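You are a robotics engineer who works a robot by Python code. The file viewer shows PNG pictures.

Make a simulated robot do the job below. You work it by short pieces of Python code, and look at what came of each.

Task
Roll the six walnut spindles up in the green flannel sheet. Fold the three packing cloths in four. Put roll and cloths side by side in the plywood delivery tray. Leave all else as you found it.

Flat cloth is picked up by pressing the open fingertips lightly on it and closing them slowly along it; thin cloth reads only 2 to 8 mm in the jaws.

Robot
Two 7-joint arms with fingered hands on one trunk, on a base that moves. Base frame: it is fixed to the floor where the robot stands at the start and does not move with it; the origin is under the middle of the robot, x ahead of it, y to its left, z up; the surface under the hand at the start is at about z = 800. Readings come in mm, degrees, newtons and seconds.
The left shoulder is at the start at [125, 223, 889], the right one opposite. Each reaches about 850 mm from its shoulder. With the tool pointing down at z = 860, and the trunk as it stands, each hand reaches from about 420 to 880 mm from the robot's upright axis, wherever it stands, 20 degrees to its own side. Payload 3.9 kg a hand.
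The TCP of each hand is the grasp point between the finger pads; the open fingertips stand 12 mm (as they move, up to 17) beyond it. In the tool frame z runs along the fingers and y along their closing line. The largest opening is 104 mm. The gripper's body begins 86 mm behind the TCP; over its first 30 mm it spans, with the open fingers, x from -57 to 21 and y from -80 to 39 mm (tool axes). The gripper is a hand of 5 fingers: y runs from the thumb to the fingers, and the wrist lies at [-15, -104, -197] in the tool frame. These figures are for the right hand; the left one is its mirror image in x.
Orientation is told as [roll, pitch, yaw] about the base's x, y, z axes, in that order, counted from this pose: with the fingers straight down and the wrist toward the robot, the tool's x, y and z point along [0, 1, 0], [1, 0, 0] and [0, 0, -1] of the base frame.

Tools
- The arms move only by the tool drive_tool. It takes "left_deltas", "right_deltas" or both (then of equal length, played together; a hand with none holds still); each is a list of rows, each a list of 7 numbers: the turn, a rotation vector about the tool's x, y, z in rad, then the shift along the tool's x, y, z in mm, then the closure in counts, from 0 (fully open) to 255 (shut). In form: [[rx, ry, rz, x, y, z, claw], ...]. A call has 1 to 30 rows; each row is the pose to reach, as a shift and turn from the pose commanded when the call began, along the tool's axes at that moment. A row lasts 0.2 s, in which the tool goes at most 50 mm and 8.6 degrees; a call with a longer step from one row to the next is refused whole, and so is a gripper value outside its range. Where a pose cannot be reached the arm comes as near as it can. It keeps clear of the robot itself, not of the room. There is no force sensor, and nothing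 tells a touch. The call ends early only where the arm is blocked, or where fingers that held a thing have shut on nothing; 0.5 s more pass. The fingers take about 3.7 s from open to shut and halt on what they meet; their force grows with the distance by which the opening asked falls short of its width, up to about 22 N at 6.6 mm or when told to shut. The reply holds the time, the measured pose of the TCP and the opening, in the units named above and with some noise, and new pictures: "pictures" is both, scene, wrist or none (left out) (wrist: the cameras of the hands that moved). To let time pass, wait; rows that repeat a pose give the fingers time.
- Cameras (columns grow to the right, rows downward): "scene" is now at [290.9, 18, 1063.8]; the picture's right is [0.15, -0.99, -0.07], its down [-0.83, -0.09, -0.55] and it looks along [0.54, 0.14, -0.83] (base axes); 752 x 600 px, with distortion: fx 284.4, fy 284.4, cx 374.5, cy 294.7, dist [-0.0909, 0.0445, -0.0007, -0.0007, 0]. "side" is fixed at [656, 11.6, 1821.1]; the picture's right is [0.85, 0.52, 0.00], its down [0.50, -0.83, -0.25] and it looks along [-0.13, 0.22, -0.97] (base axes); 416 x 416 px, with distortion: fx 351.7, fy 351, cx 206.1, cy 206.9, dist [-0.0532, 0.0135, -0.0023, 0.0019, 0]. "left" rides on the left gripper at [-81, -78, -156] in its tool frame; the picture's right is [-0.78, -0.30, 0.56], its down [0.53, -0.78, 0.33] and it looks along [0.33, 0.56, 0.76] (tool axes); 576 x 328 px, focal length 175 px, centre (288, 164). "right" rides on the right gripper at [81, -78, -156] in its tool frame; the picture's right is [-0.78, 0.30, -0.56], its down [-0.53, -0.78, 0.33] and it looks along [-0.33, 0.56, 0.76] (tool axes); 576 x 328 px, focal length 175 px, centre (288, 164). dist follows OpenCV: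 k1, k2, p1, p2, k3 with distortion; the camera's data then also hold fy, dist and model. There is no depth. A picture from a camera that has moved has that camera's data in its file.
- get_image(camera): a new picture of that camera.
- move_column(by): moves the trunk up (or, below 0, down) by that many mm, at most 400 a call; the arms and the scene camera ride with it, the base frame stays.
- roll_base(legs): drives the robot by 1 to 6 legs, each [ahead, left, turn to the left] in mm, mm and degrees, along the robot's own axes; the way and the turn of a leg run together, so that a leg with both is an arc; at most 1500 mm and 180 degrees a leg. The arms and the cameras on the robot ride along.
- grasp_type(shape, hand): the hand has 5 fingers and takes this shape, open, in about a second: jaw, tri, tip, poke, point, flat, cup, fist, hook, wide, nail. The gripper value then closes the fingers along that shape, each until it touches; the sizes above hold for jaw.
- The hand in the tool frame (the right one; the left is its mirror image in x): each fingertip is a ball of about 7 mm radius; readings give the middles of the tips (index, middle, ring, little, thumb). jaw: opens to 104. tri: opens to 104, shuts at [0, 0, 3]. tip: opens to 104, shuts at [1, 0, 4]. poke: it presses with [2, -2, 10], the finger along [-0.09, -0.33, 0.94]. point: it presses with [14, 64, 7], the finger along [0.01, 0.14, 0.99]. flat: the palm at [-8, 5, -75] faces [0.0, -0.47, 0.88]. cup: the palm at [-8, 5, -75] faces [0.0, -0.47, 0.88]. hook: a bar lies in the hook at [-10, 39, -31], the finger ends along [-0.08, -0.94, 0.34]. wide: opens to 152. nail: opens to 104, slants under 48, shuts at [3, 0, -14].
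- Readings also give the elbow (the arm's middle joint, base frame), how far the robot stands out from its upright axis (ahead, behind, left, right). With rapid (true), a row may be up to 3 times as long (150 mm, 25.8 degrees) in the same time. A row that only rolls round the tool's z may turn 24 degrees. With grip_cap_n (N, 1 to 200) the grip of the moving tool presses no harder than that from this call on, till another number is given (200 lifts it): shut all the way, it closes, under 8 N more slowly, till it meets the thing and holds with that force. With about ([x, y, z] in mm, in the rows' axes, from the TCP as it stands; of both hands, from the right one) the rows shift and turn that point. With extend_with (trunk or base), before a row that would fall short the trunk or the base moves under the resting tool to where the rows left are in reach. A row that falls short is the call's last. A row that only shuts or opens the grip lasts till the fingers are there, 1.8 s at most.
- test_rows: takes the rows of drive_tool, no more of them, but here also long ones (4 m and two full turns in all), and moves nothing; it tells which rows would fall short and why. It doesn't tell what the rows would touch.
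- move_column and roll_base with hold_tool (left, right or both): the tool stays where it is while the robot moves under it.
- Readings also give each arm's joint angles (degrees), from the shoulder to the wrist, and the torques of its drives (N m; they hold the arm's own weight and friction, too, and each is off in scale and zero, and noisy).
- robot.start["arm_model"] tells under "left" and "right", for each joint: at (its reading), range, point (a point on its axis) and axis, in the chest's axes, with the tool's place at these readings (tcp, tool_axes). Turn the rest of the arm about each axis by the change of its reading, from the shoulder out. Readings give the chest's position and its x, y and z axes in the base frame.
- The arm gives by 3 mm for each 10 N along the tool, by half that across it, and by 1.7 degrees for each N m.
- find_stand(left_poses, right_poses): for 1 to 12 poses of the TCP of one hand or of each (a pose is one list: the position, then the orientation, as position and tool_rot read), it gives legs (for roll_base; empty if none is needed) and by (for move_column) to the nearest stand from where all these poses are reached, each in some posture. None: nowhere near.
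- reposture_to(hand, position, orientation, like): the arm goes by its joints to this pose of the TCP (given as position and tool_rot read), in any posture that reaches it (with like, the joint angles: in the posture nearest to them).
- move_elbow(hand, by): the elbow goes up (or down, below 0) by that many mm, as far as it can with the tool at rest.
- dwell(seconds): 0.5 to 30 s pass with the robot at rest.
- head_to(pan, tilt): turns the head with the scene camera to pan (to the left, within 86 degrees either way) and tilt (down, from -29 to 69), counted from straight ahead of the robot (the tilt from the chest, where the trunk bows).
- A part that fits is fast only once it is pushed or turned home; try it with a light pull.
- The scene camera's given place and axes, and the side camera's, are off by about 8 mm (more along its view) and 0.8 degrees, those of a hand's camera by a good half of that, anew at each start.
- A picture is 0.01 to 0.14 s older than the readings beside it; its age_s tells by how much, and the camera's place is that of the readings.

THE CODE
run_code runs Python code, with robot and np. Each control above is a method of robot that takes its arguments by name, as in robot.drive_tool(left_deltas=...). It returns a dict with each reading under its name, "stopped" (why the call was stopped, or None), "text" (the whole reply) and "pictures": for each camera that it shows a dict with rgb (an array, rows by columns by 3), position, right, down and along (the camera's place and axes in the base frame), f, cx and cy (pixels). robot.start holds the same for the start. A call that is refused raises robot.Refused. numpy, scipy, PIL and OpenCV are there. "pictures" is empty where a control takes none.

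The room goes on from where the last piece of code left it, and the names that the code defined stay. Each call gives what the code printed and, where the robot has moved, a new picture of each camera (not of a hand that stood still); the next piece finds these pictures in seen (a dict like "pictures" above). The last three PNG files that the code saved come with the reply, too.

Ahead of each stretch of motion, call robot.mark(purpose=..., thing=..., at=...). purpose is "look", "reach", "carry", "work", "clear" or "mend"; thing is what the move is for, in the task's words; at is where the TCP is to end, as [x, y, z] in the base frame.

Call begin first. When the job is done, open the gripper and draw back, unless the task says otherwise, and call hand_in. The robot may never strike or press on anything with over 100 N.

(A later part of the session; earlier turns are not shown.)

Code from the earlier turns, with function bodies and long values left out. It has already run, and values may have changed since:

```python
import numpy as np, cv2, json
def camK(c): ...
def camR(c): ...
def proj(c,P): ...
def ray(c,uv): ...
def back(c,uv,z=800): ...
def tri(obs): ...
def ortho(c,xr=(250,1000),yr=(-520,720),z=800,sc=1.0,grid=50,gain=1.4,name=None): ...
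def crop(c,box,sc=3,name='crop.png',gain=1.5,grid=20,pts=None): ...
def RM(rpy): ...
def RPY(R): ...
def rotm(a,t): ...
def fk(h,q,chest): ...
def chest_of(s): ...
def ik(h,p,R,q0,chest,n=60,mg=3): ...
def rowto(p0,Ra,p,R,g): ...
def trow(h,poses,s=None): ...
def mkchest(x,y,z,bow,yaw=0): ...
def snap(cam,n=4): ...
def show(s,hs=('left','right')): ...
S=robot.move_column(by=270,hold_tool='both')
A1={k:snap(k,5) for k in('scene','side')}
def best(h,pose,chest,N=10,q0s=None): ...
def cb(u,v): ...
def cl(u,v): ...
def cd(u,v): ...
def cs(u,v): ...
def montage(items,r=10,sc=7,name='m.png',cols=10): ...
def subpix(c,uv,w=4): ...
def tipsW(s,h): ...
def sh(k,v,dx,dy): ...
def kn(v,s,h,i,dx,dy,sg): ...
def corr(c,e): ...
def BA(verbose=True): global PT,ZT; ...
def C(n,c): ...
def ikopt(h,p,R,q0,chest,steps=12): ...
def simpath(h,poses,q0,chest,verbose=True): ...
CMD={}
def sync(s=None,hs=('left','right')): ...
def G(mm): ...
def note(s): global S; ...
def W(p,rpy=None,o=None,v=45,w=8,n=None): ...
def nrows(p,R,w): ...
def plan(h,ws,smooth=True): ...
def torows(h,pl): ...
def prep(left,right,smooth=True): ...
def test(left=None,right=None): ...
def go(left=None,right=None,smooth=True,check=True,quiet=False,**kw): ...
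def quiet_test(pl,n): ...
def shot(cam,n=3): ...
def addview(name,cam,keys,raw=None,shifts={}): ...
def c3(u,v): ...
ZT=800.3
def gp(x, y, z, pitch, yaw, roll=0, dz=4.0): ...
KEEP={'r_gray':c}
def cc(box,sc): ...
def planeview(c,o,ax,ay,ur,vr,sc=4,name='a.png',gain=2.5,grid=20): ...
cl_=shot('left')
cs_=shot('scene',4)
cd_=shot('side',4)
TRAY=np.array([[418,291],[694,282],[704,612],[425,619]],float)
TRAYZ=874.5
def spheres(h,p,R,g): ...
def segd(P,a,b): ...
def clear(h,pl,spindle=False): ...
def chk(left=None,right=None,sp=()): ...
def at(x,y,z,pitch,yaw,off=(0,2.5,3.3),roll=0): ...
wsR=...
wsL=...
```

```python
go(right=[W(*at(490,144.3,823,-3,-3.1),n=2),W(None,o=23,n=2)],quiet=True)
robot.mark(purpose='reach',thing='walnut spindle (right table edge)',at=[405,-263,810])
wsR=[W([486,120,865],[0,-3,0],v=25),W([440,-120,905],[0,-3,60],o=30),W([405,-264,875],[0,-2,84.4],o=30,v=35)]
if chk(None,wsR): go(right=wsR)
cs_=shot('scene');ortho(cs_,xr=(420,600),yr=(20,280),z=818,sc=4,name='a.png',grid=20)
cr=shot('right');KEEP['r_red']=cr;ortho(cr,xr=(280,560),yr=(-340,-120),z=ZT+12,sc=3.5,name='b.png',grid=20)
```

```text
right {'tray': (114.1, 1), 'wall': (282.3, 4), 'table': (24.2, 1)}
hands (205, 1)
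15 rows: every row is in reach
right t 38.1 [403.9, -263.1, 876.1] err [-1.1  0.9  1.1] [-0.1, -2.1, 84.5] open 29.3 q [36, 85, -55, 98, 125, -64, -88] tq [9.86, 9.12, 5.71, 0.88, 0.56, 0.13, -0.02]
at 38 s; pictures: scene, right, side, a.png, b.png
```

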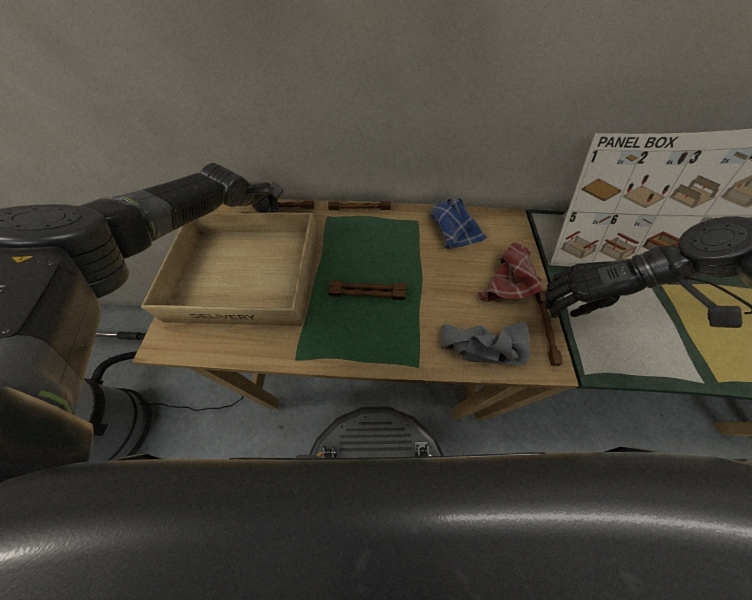

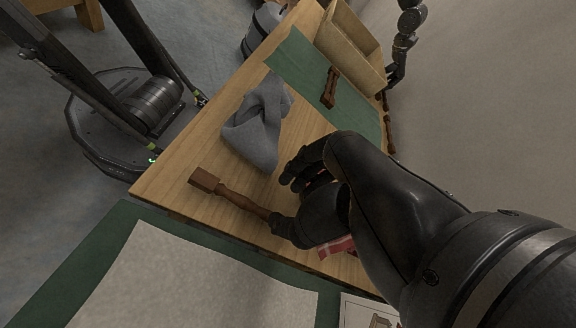

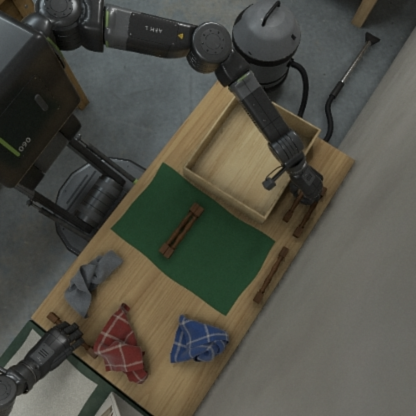

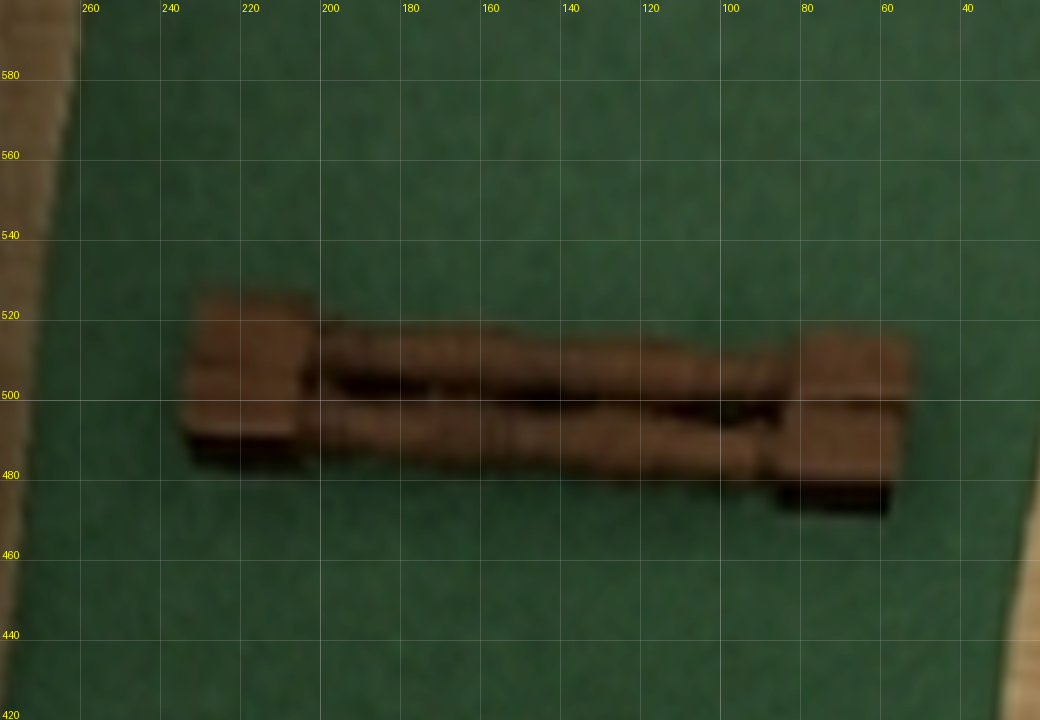

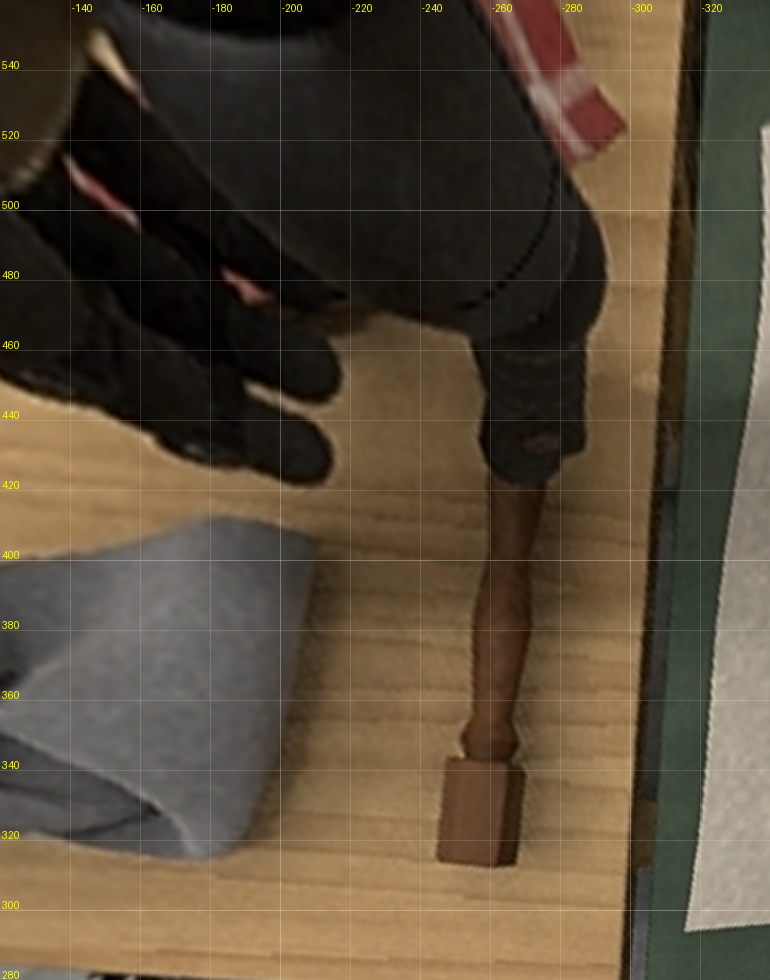

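```python
sync(S,['right'])
wsR=[W(*at(403,-266,835,-2,83.8,(0,0,3.7)),o=30,v=20),W(*at(403,-266,806.0,-2,83.8,(0,0,3.7)),o=28,v=10),W(None,o=12,n=5),W(None,o=0,n=1)]
wsL=[W([751,417.7,826],v=10),W([751,415,903],v=40),W([570,200,903],[0,-4,-4],v=48),W(*at(473,146,850,-5,-3.8),v=45),W(*at(472.3,146,823,-5,-3.8),v=12)]
if chk(wsL,wsR,['left']):
    robot.mark(purpose='carry',thing='walnut spindle onto the flannel sheet',at=list(wsL[-1]['p']))
    go(wsL,wsR,grip_cap_n=8)
    print(S['left_fingertips'],S['right_fingertips'])
    cr=shot('left');crop(cr,(200,80,450,280),5,'a.png',gain=2.5,pts=[CMD['left'][0]+CMD['left'][1]@np.array([-x,2.5,3.3]) for x in(89.5,60,0)])
```

```text
left {'tray': (8.5, 11), 'wall': (46.3, 3), 'table': (-2.1, 1)}
right {'tray': (506.6, 1), 'wall': (330.4, 1), 'table': (-1.7, 16)}
hands (280, 16)
16 rows: every row is in reach
left t 42.4 [469.4, 145.8, 826.8] err [-0.1 -0.4  0.7] [-0.1, -4.8, -3.8] open 16.6 q [74, 22, -109, 116, 22, -83, 105] tq [14.29, 0.26, 5.99, 1.26, -0.95, -0.03, 0.02]
right t 42.4 [403.4, -266.7, 811.9] err [ 0.4 -0.6  2.2] [-0.2, -1.8, 83.7] open 15.3 q [32, 80, -57, 92, 123, -59, -93] tq [7.79, 8.11, 4.03, 0.75, 0.21, 0.15, -0.12]
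[[-6.3, 15.9, 4.5], [11.6, 16.1, 4.7], [28.3, 14.9, 1.2], [43.0, 13.0, -11.5], [-0.5, -12.9, 2.5]] [[6.1, 14.6, 4.4], [-10.8, 15.5, 5.0], [-27.8, 14.0, -0.4], [-41.7, 11.0, -11.8], [0.3, -12.7, 2.8]]
at 42 s; pictures: scene, right, left, side, a.png
```

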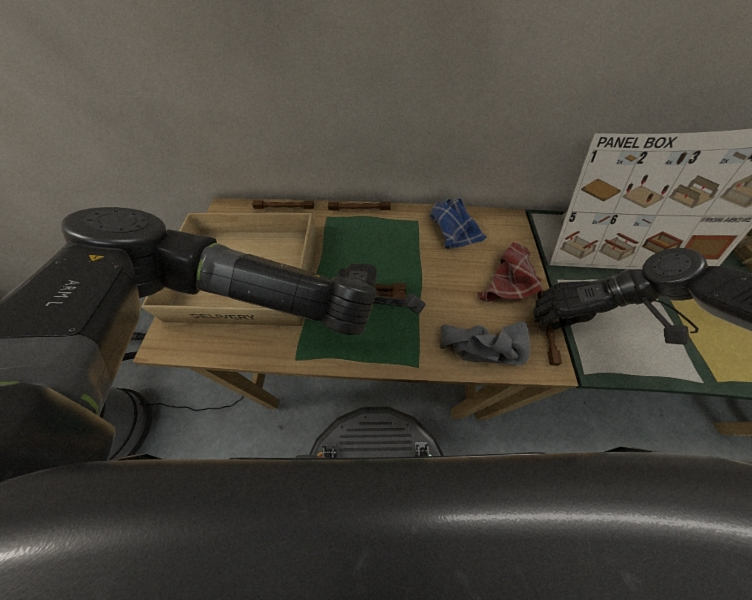

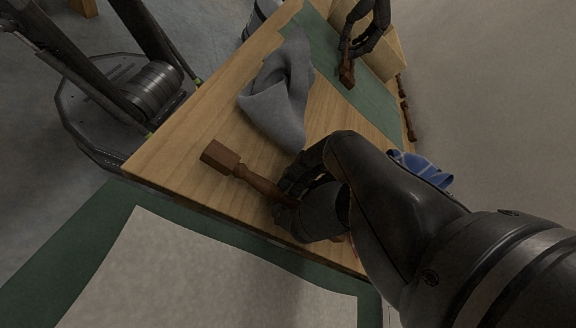

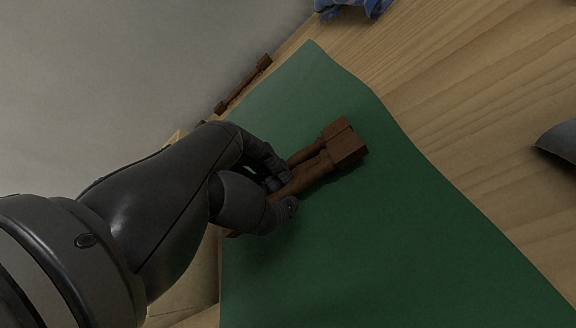

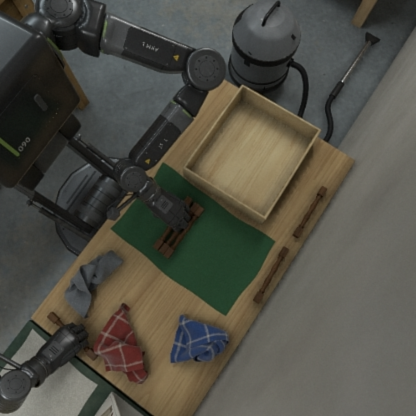

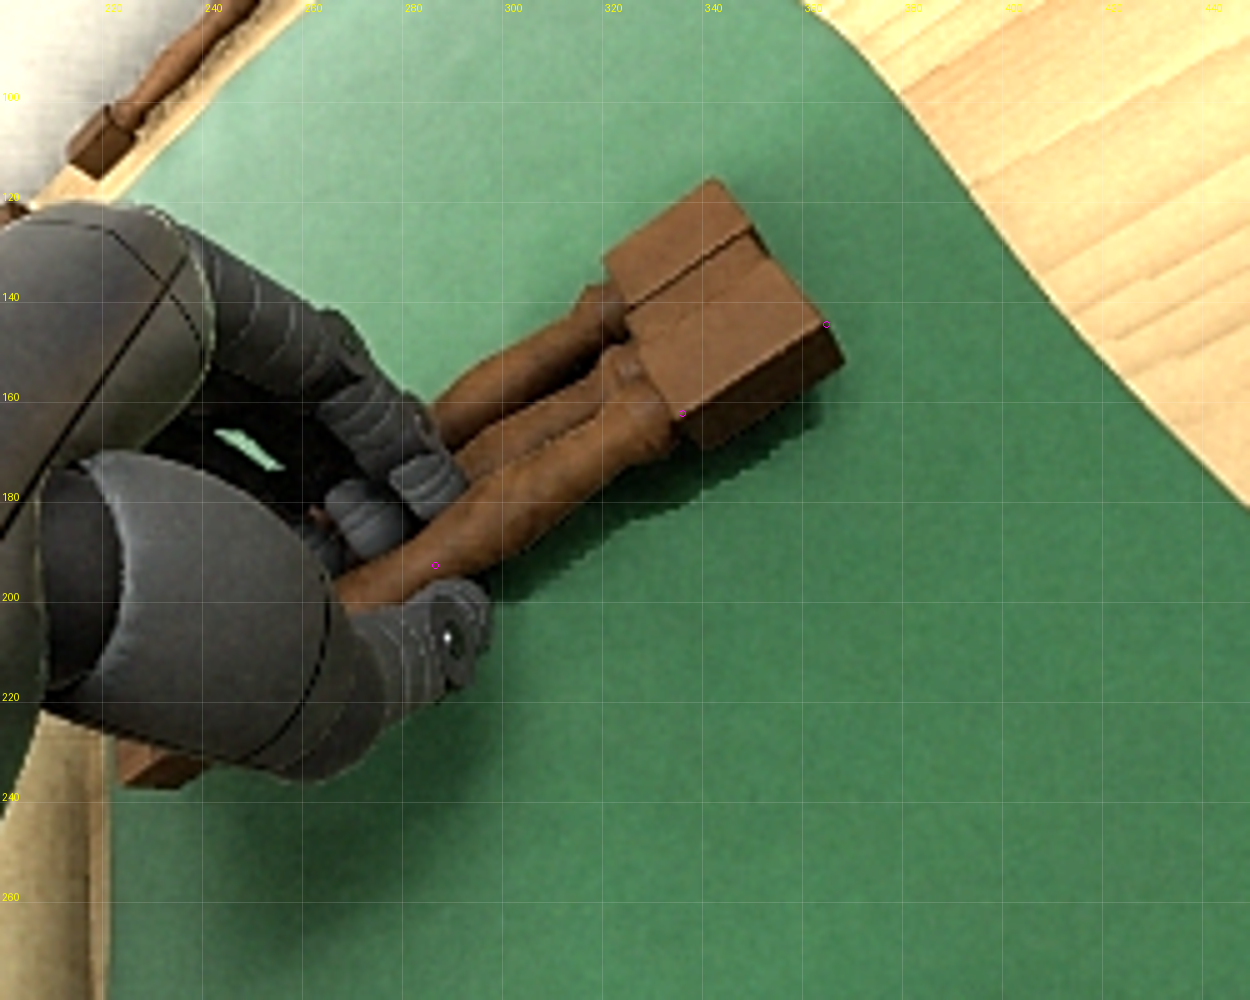

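```python
f=cc((200,80),5)
print('held',back(cr,[f(823,321),f(676,412),f(772,258),f(636,343)],831.8).round(1),back(cr,[f(845,362),f(704,451),f(176,789)],815.3).round(1))
print('row',back(cr,[f(714,178),f(603,259),f(753,224),f(751,232),f(626,313)],818).round(1))
print(tri([(cr,f(714,178)),(C('scene',cs_) if False else cs_,proj(cs_,[516.5,52,818]))]))
```

```text
held [[461.8  57.7 831.8]
 [463.7  86.1 831.8]
 [478.8  57.  831.8]
 [481.5  85.1 831.8]] [[462.4  57.7 815.3]
 [463.4  87.3 815.3]
 [467.5 237.5 815.3]]
row [[516.   53.  818. ]
 [517.3  81.9 818. ]
 [499.1  53.6 818. ]
 [497.8  54.9 818. ]
 [500.5  84.5 818. ]]
(array([517.28105367,  52.35261585, 816.71543491]), [0.5, 0.5])
at 42 s; pictures: none, as the robot has not moved
```

```python
go(left=[W(*at(473.8,145.3,822.5,-6,-5.2),n=1),W(None,o=24,n=2)],quiet=True)
wsL=[W([480,160,870],[0,-6,-4],v=25),W([560,215,905],[0,-10,-3]),W([780,385,905],[0,-17,-1.6],o=24),W([792,392.5,860],[0,-17,-1.6],o=24,v=25)]
wsR=[W([400,-266,824],v=7),W([392,-262,860],v=25),W([420,-170,895],[0,-2,65]),W(*at(500,100,880,-3,5,(0,1,3))),W(*at(511,143.5,850,-2,-3.3,(0,1,3)),v=25),W(*at(511,143.5,833,-2,-3.3,(0,1,3)),v=10)]
if chk(wsL,wsR,['right']):
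    robot.mark(purpose='carry',thing='walnut spindle onto the flannel sheet',at=list(wsR[-1]['p']))
    go(wsL,wsR,grip_cap_n=8)
    print(S['right_fingertips'])
    cr=shot('right');crop(cr,(150,80,400,280),5,'a.png',gain=2.5,pts=[CMD['right'][0]+CMD['right'][1]@np.array([x,1,3]) for x in(89.5,60,0)])
    cl_=shot('left');ortho(cl_,xr=(700,880),yr=(100,560),z=ZT+16.5,sc=3,name='b.png',grid=20)
```

```text
left {'tray': (15.3, 10), 'wall': (6.4, 14), 'table': (23.9, 1)}
right {'tray': (52.4, 19), 'wall': (272.8, 21), 'table': (-4.0, 1)}
hands (167, 19)
21 rows: every row is in reach
left t 49.1 [790.9, 392.7, 860.1] err [-1.1  0.2  0.1] [-0.2, -17.0, -1.6] open 23.2 q [81, 32, -108, 56, 42, -23, 66] tq [19.91, 1.34, 5.91, -1.33, -0.48, 0.43, 0.08]
right t 49.1 [510.7, 142.6, 834.5] err [ 0.8 -1.  -1.5] [-0.2, -2.0, -3.2] open 16.7 q [43, 13, -69, 104, 6, -95, 72] tq [19.26, -1.6, 4.55, 6.04, -0.71, 0.22, -0.07]
[[5.6, 14.8, 3.5], [-11.9, 14.4, 2.9], [-26.9, 12.9, 0.9], [-41.7, 11.0, -11.8], [0.8, -13.7, 2.0]]
at 49 s; pictures: scene, right, left, side, a.png, b.png
```

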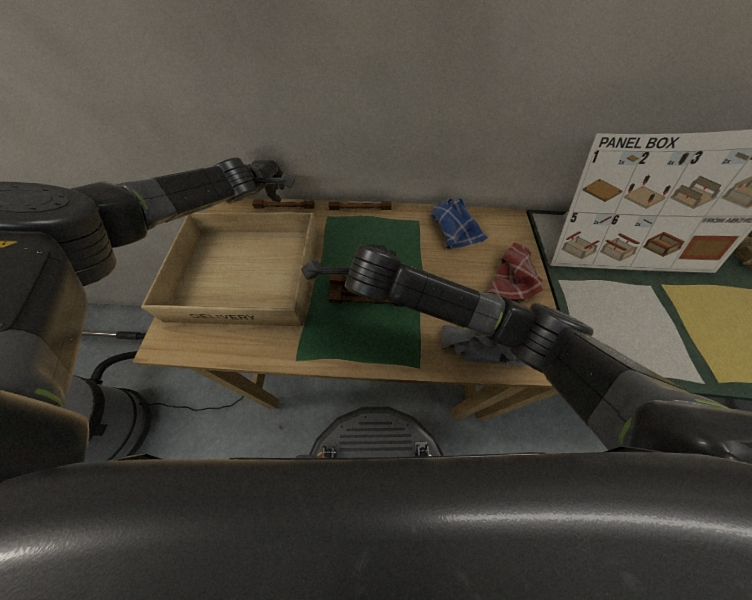

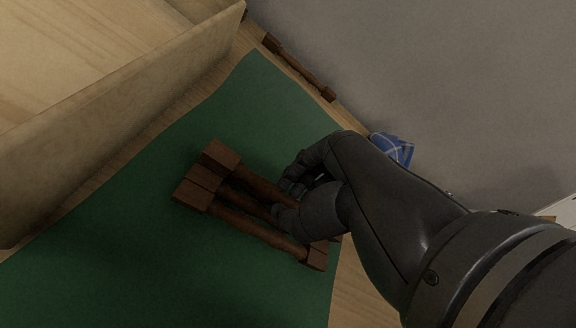

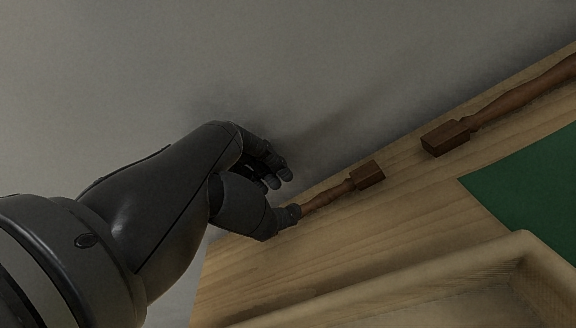

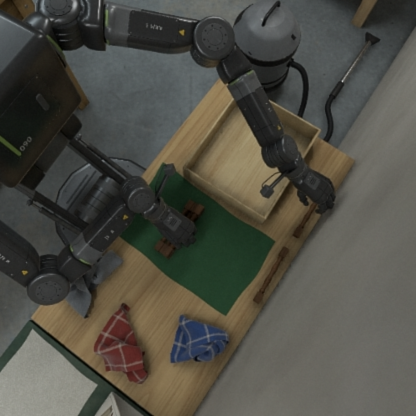

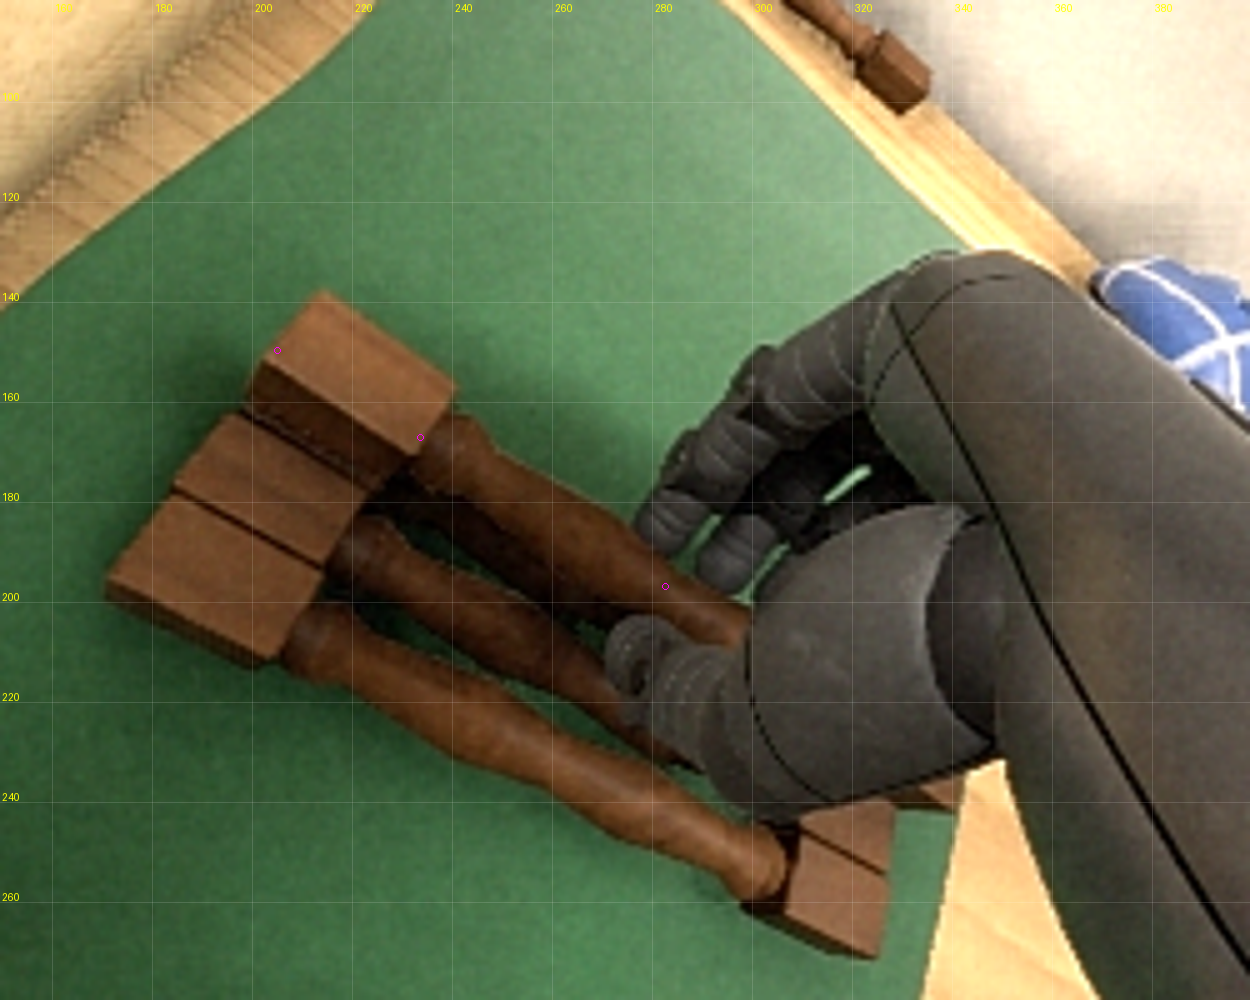

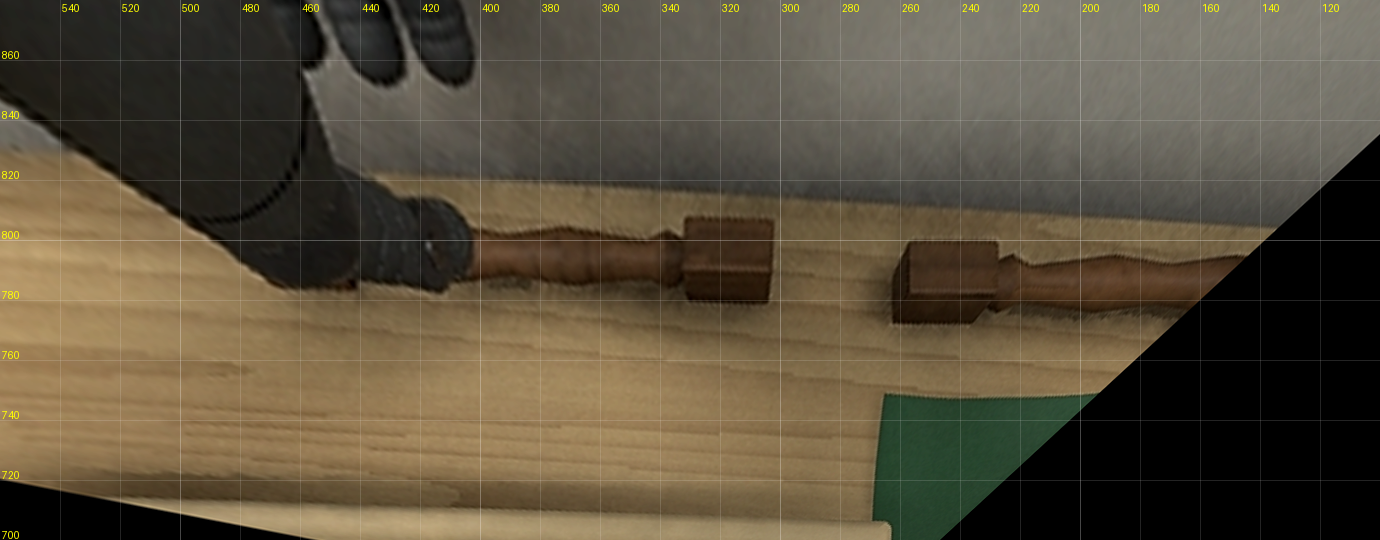

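```python
f=cc((150,80),5)
print('held',back(cr,[f(322,289),f(265,356),f(411,455),f(457,385)],839.8).round(1),back(cr,[f(953,812)],823.2).round(1))
print('row',back(cr,[f(233,412),f(174,486),f(106,576),f(875,958),f(888,876)],818).round(1))
def rake(x,y,yaw):
    return [W([x-8.3,y,830],[0,-17,yaw],o=24,v=15),W([x-8.3,y,815.8],[0,-17,yaw],o=24,v=7),W([x-29,y,810.0],[0,-2.5,yaw],o=24,n=5),W(None,o=12,n=3),W(None,o=0,n=1)]
sync(S,['left'])
wsL=rake(801.3,392.3,-1.6)
wsR=[W(CMD['right'][0]+[-0.8,0.8,-4.3],n=2),W(None,o=24,n=3),W([505,135,865],v=15),W([450,0,900],[0,0,20],o=45,v=45)]
if chk(wsL,wsR):
    robot.mark(purpose='reach',thing='walnut spindle (at the wall, behind the tray)',at=list(wsL[2]['p']))
    go(wsL,wsR,grip_cap_n=8)
    print(S['left_fingertips'])
    cl_=shot('left');crop(cl_,(200,80,450,280),5,'a.png',gain=2.5,pts=[CMD['left'][0]+CMD['left'][1]@np.array([-x,1.5,3.3]) for x in(89.5,60,0)])
    ortho(shot('scene'),xr=(420,600),yr=(20,280),z=826,sc=4,name='b.png',grid=20)
```

```text
held [[527.9 232.  839.8]
 [510.4 233.6 839.8]
 [506.9 204.5 839.8]
 [524.5 202.7 839.8]] [[497.7  40.  823.2]]
row [[508.3 234.  818. ]
 [490.9 235.2 818. ]
 [472.8 236.  818. ]
 [460.2  57.  818. ]
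 [478.1  55.4 818. ]]
left {'tray': (22.5, 6), 'wall': (5.4, 3), 'table': (-1.5, 11)}
right {'tray': (106.0, 2), 'wall': (265.7, 5), 'table': (20.3, 2)}
hands (162, 5)
15 rows: every row is in reach
left t 53.7 [772.8, 390.8, 812.1] err [ 0.5 -1.5  2.1] [0.0, -2.6, -1.3] open 16.6 q [81, 23, -114, 40, 86, -27, 30] tq [18.32, 0.84, 3.46, -2.21, -0.21, 0.47, 0.01]
right t 53.7 [450.4, -0.8, 899.5] err [ 0.4 -0.8 -0.5] [0.0, -0.1, 19.7] open 45.0 q [42, 48, -58, 133, 32, -82, 51] tq [15.6, 2.96, 4.88, 4.1, -0.67, 0.53, -0.07]
[[-4.5, 14.3, 3.8], [9.8, 15.2, 3.0], [26.7, 14.3, -0.2], [41.6, 11.3, -11.6], [-0.8, -12.7, 1.2]]
at 54 s; pictures: scene, right, left, side, a.png, b.png
```

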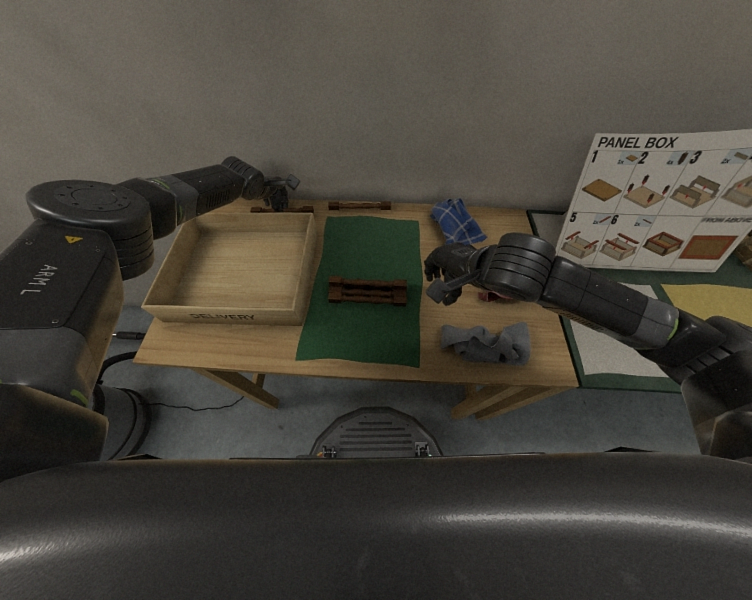

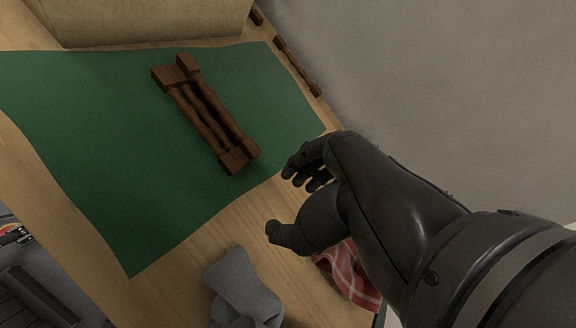

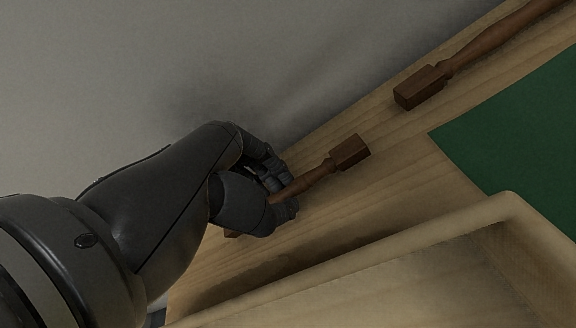

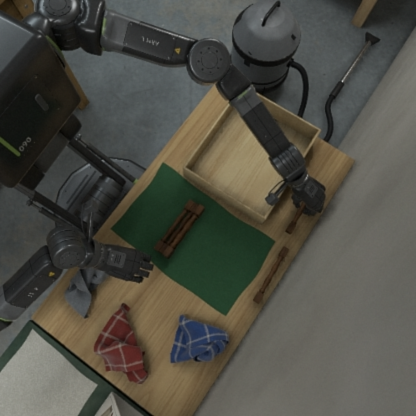

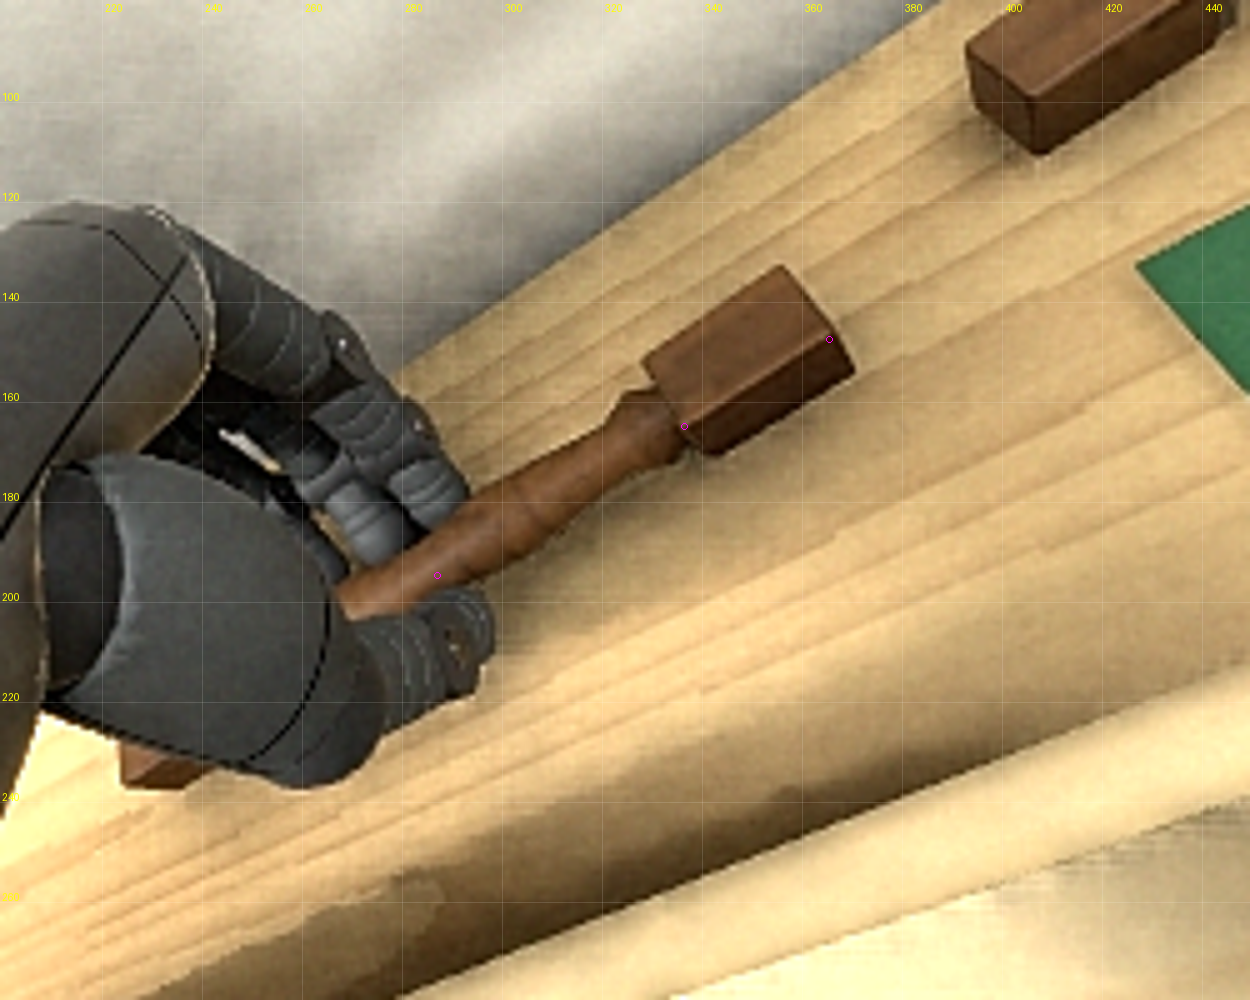

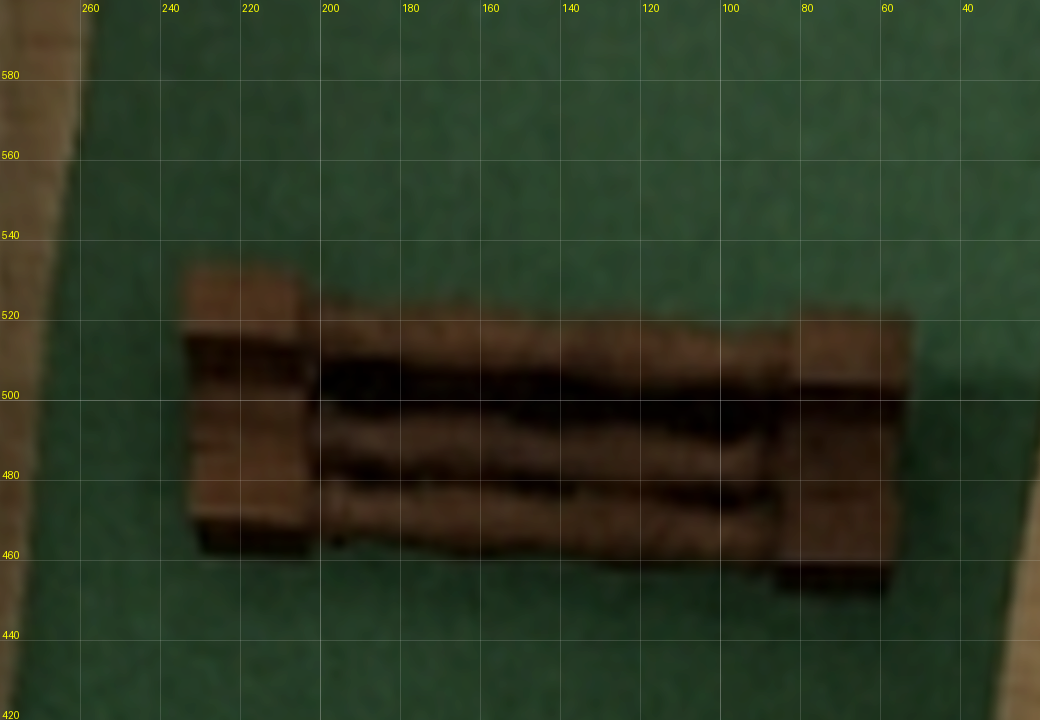

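```python
wsL=[W([773,391,828],v=10),W([768,388,903],v=40),W([590,195,903],[0,-4,-4],v=48),W(*at(491,144,865,-5,-4.8),v=40),W(*at(491.8,143.8,839.8,-6,-4.8),v=10)]
wsR=[W([410,-10,895],[0,5,25],v=10)]
if chk(wsL,wsR,['left']):
    robot.mark(purpose='carry',thing='walnut spindle onto the flannel sheet',at=list(wsL[-1]['p']))
    go(wsL,None,grip_cap_n=8) if False else None
print(chk(wsL,None,['left']))
```

```text
left {'tray': (11.5, 10), 'wall': (23.7, 2), 'table': (-1.6, 1)}
right {'tray': (263.6, 1), 'wall': (297.8, 1), 'table': (80.7, 5)}
hands (25, 16)
16 rows: every row is in reach
left {'tray': (11.5, 10), 'wall': (23.7, 2), 'table': (-1.6, 1)}
hands (-1, 13)
16 rows: every row is in reach
True
at 54 s; pictures: scene, side
```

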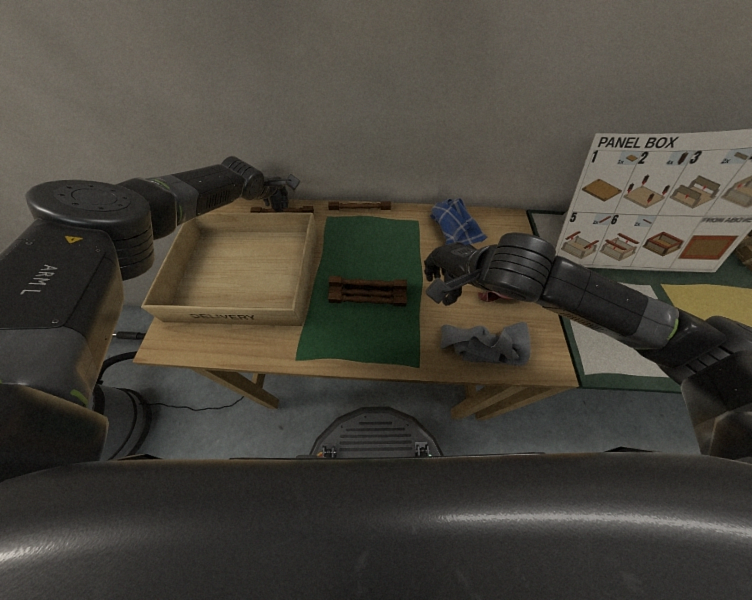

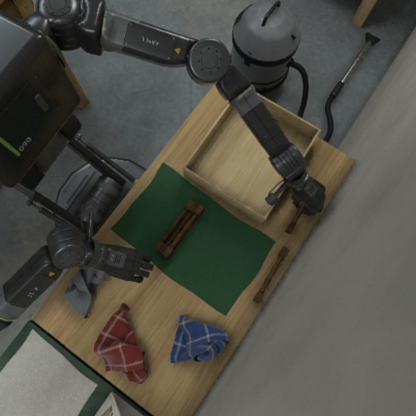

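```python
wsR=[W([385,0,885],[0,3,35],v=12)]
if chk(wsL,wsR,['left']):
    robot.mark(purpose='carry',thing='walnut spindle onto the flannel sheet',at=list(wsL[-1]['p']))
    go(wsL,wsR,grip_cap_n=8)
    cr=shot('left');crop(cr,(200,80,450,280),5,'a.png',gain=2.5,pts=[CMD['left'][0]+CMD['left'][1]@np.array([-x,2.5,3.3]) for x in(89.5,60,0)])
    crop(shot('right'),(100,0,350,200),5,'b.png',gain=2.5)
```

```text
left {'tray': (11.5, 10), 'wall': (23.7, 2), 'table': (-1.6, 1)}
right {'tray': (252.3, 6), 'wall': (299.1, 1), 'table': (71.8, 16)}
hands (12, 16)
16 rows: every row is in reach
left t 58.1 [489.7, 143.3, 842.4] err [ 0.7 -0.7 -0.4] [-0.1, -6.0, -4.6] open 15.5 q [89, 17, -122, 115, 28, -75, 116] tq [15.07, 0.43, 5.74, -0.07, -0.92, -0.19, -0.01]
right t 58.1 [386.1, -0.2, 884.4] err [ 1.1 -0.2 -0.6] [-0.1, 3.2, 34.8] open 45.0 q [39, 54, -61, 140, 38, -75, 41] tq [13.24, 3.1, 4.6, 4.29, -0.48, 0.73, -0.04]
at 58 s; pictures: scene, right, left, side, a.png, b.png
```

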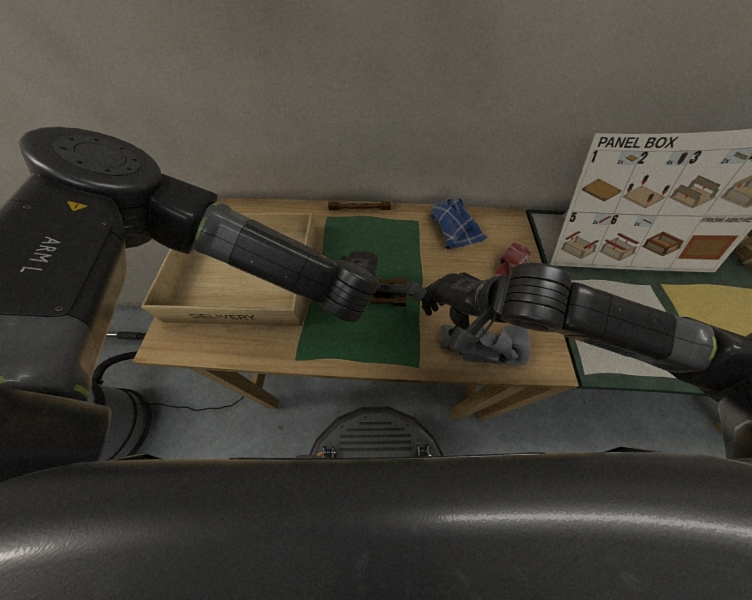

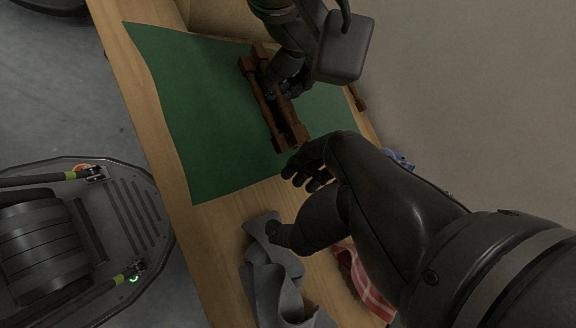

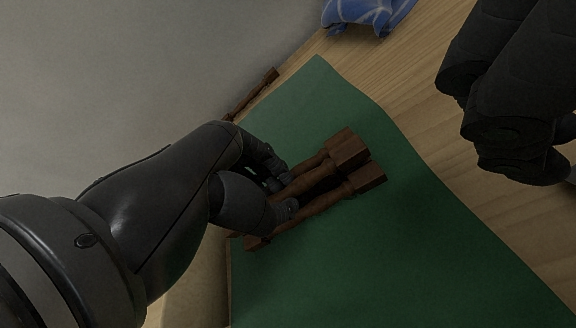

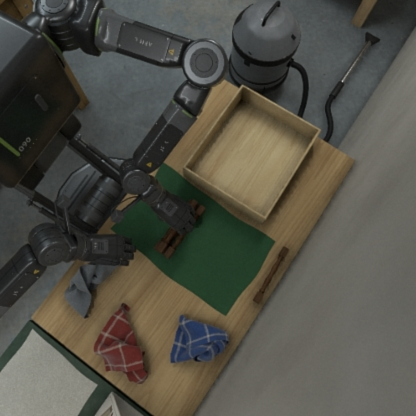

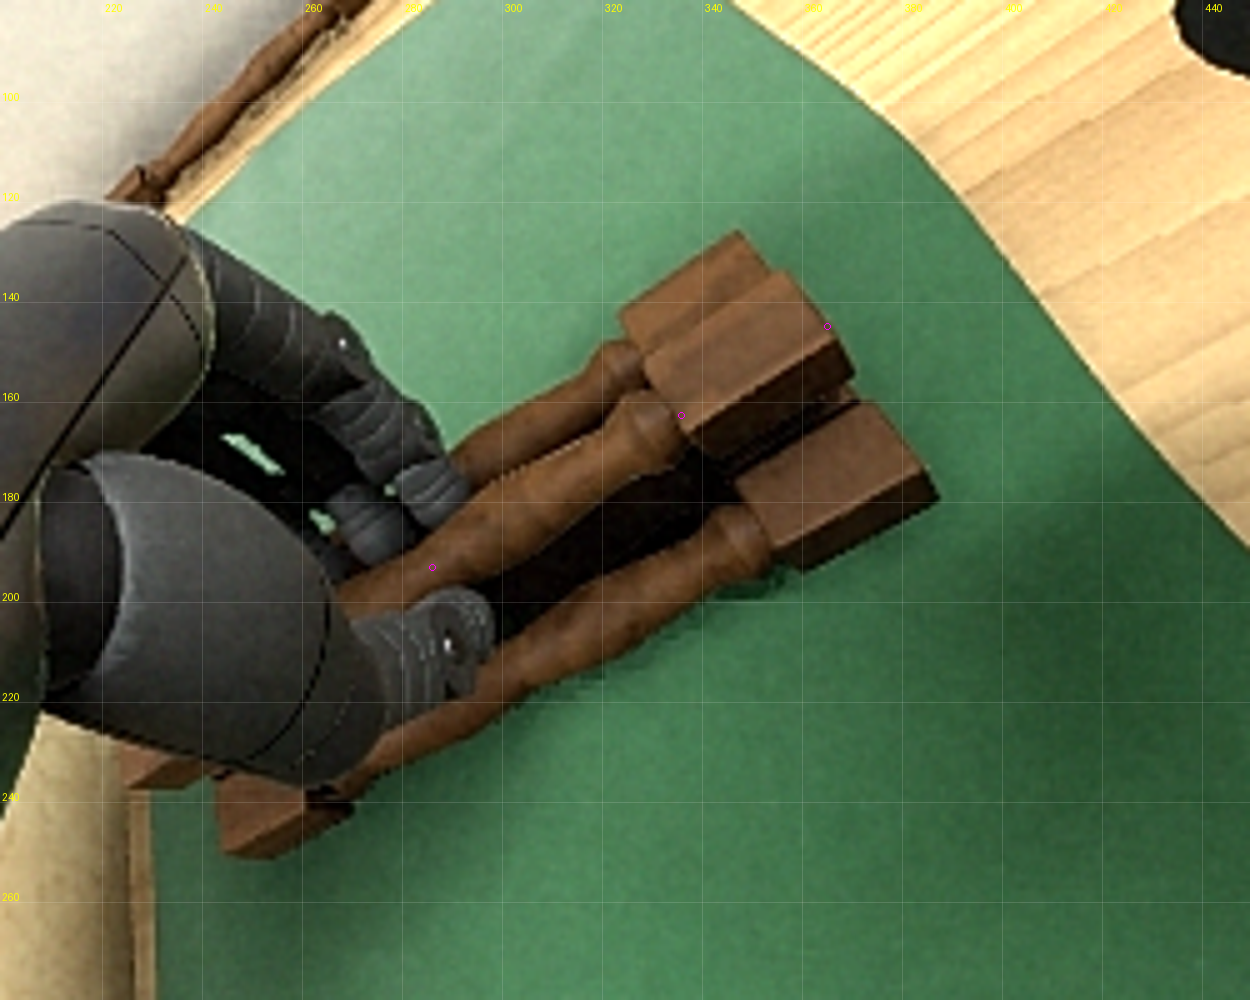

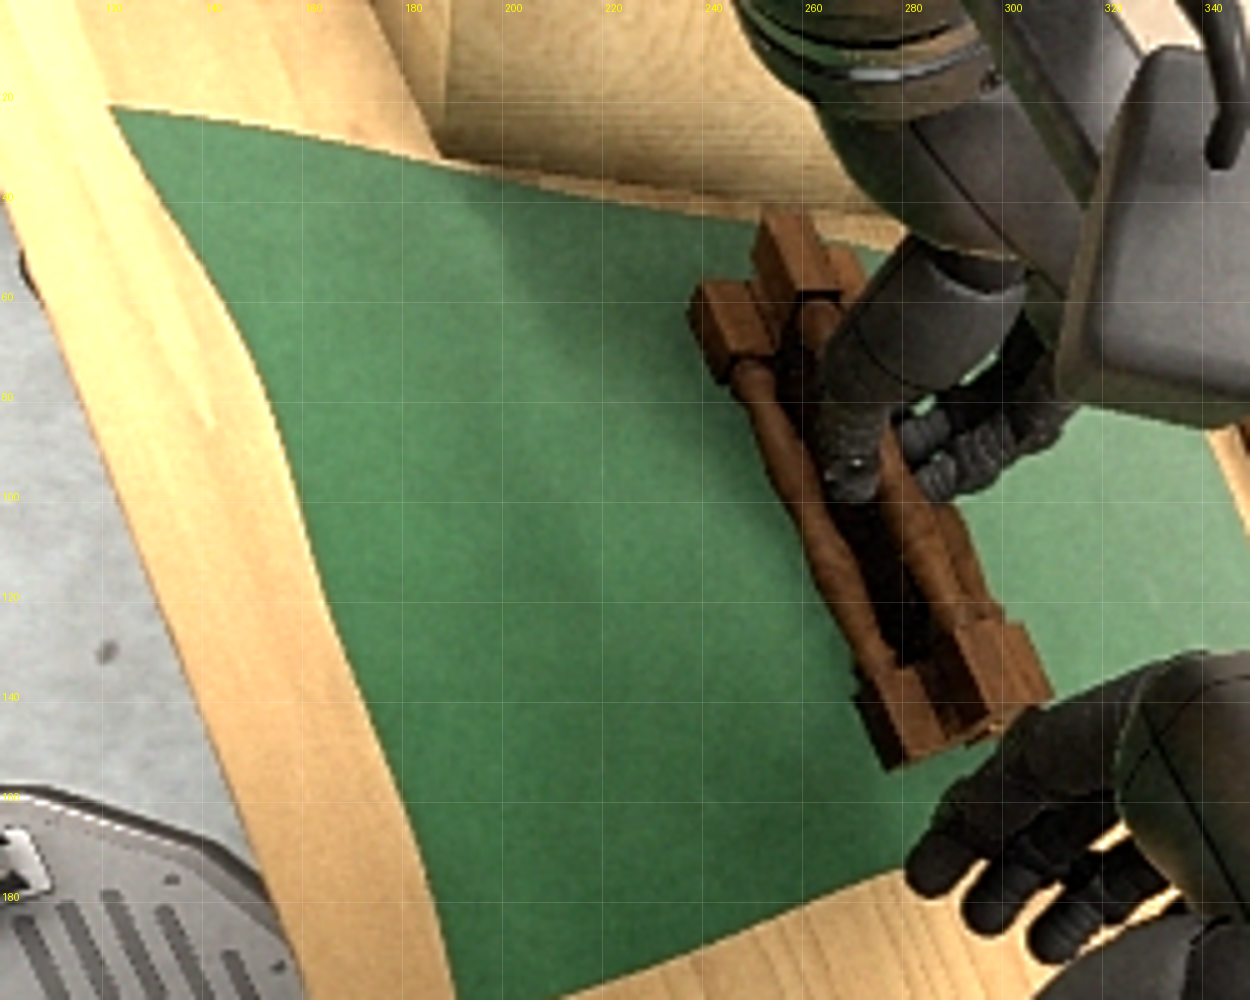

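```python
f=cc((200,80),5)
print('held',back(cr,[f(785,270),f(645,356),f(689,434),f(835,334)],848).round(1),back(cr,[f(856,374),f(178,788)],831).round(1))
print('A2',back(cr,[f(738,230),f(617,316)],835.8).round(1))
go(left=[W(None,o=24,n=2)],quiet=True)
wsL=[W([497,148,885],[0,-6,-4],v=25),W([740,166,885],[0,-17,-.4],o=24),W([780,168,850],[0,-17,-.4],v=30)]+rake(790.6,168,-.4)
wsR=[W([385,-22,880],[0,3,35],v=8)]
if chk(wsL,wsR):
    robot.mark(purpose='reach',thing='walnut spindle (at the wall, behind the sheet)',at=list(wsL[5]['p']))
    go(wsL,wsR,grip_cap_n=8)
    print(S['left_fingertips'])
    cl_=shot('left');crop(cl_,(200,80,450,280),5,'a.png',gain=2.5,pts=[CMD['left'][0]+CMD['left'][1]@np.array([-x,1.5,3.3]) for x in(89.5,60,0)])
    crop(shot('right'),(150,0,400,200),5,'b.png',gain=2.5)
```

```text
held [[493.7  54.4 848. ]
 [496.9  82.6 848. ]
 [477.4  84.1 848. ]
 [477.1  55.6 848. ]] [[478.5  55.4 831. ]
 [488.9 233.6 831. ]]
A2 [[518.3  53.9 835.8]
 [519.7  83.5 835.8]]
left {'tray': (61.9, 15), 'wall': (3.4, 12), 'table': (-1.5, 20)}
right {'tray': (255.8, 1), 'wall': (353.2, 24), 'table': (66.8, 24)}
hands (32, 1)
24 rows: every row is in reach
left t 65.5 [764.0, 168.4, 811.9] err [2.4 0.4 1.9] [-0.2, -2.5, 0.0] open 17.8 q [78, -1, -110, 32, 66, -39, 56] tq [18.84, -0.42, 2.96, -1.66, -0.36, 0.39, 0.06]
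right t 65.5 [385.5, -22.0, 879.2] err [ 0.5  0.  -0.8] [-0.1, 3.2, 34.8] open 45.0 q [37, 59, -60, 140, 39, -70, 39] tq [11.35, 4.89, 4.4, 4.03, -0.48, 0.79, -0.03]
[[-6.0, 15.1, 3.9], [11.1, 15.2, 3.3], [27.4, 12.6, -0.2], [42.8, 13.2, -11.9], [-0.2, -14.1, 1.6]]
at 66 s; pictures: scene, right, left, side, a.png, b.png
```

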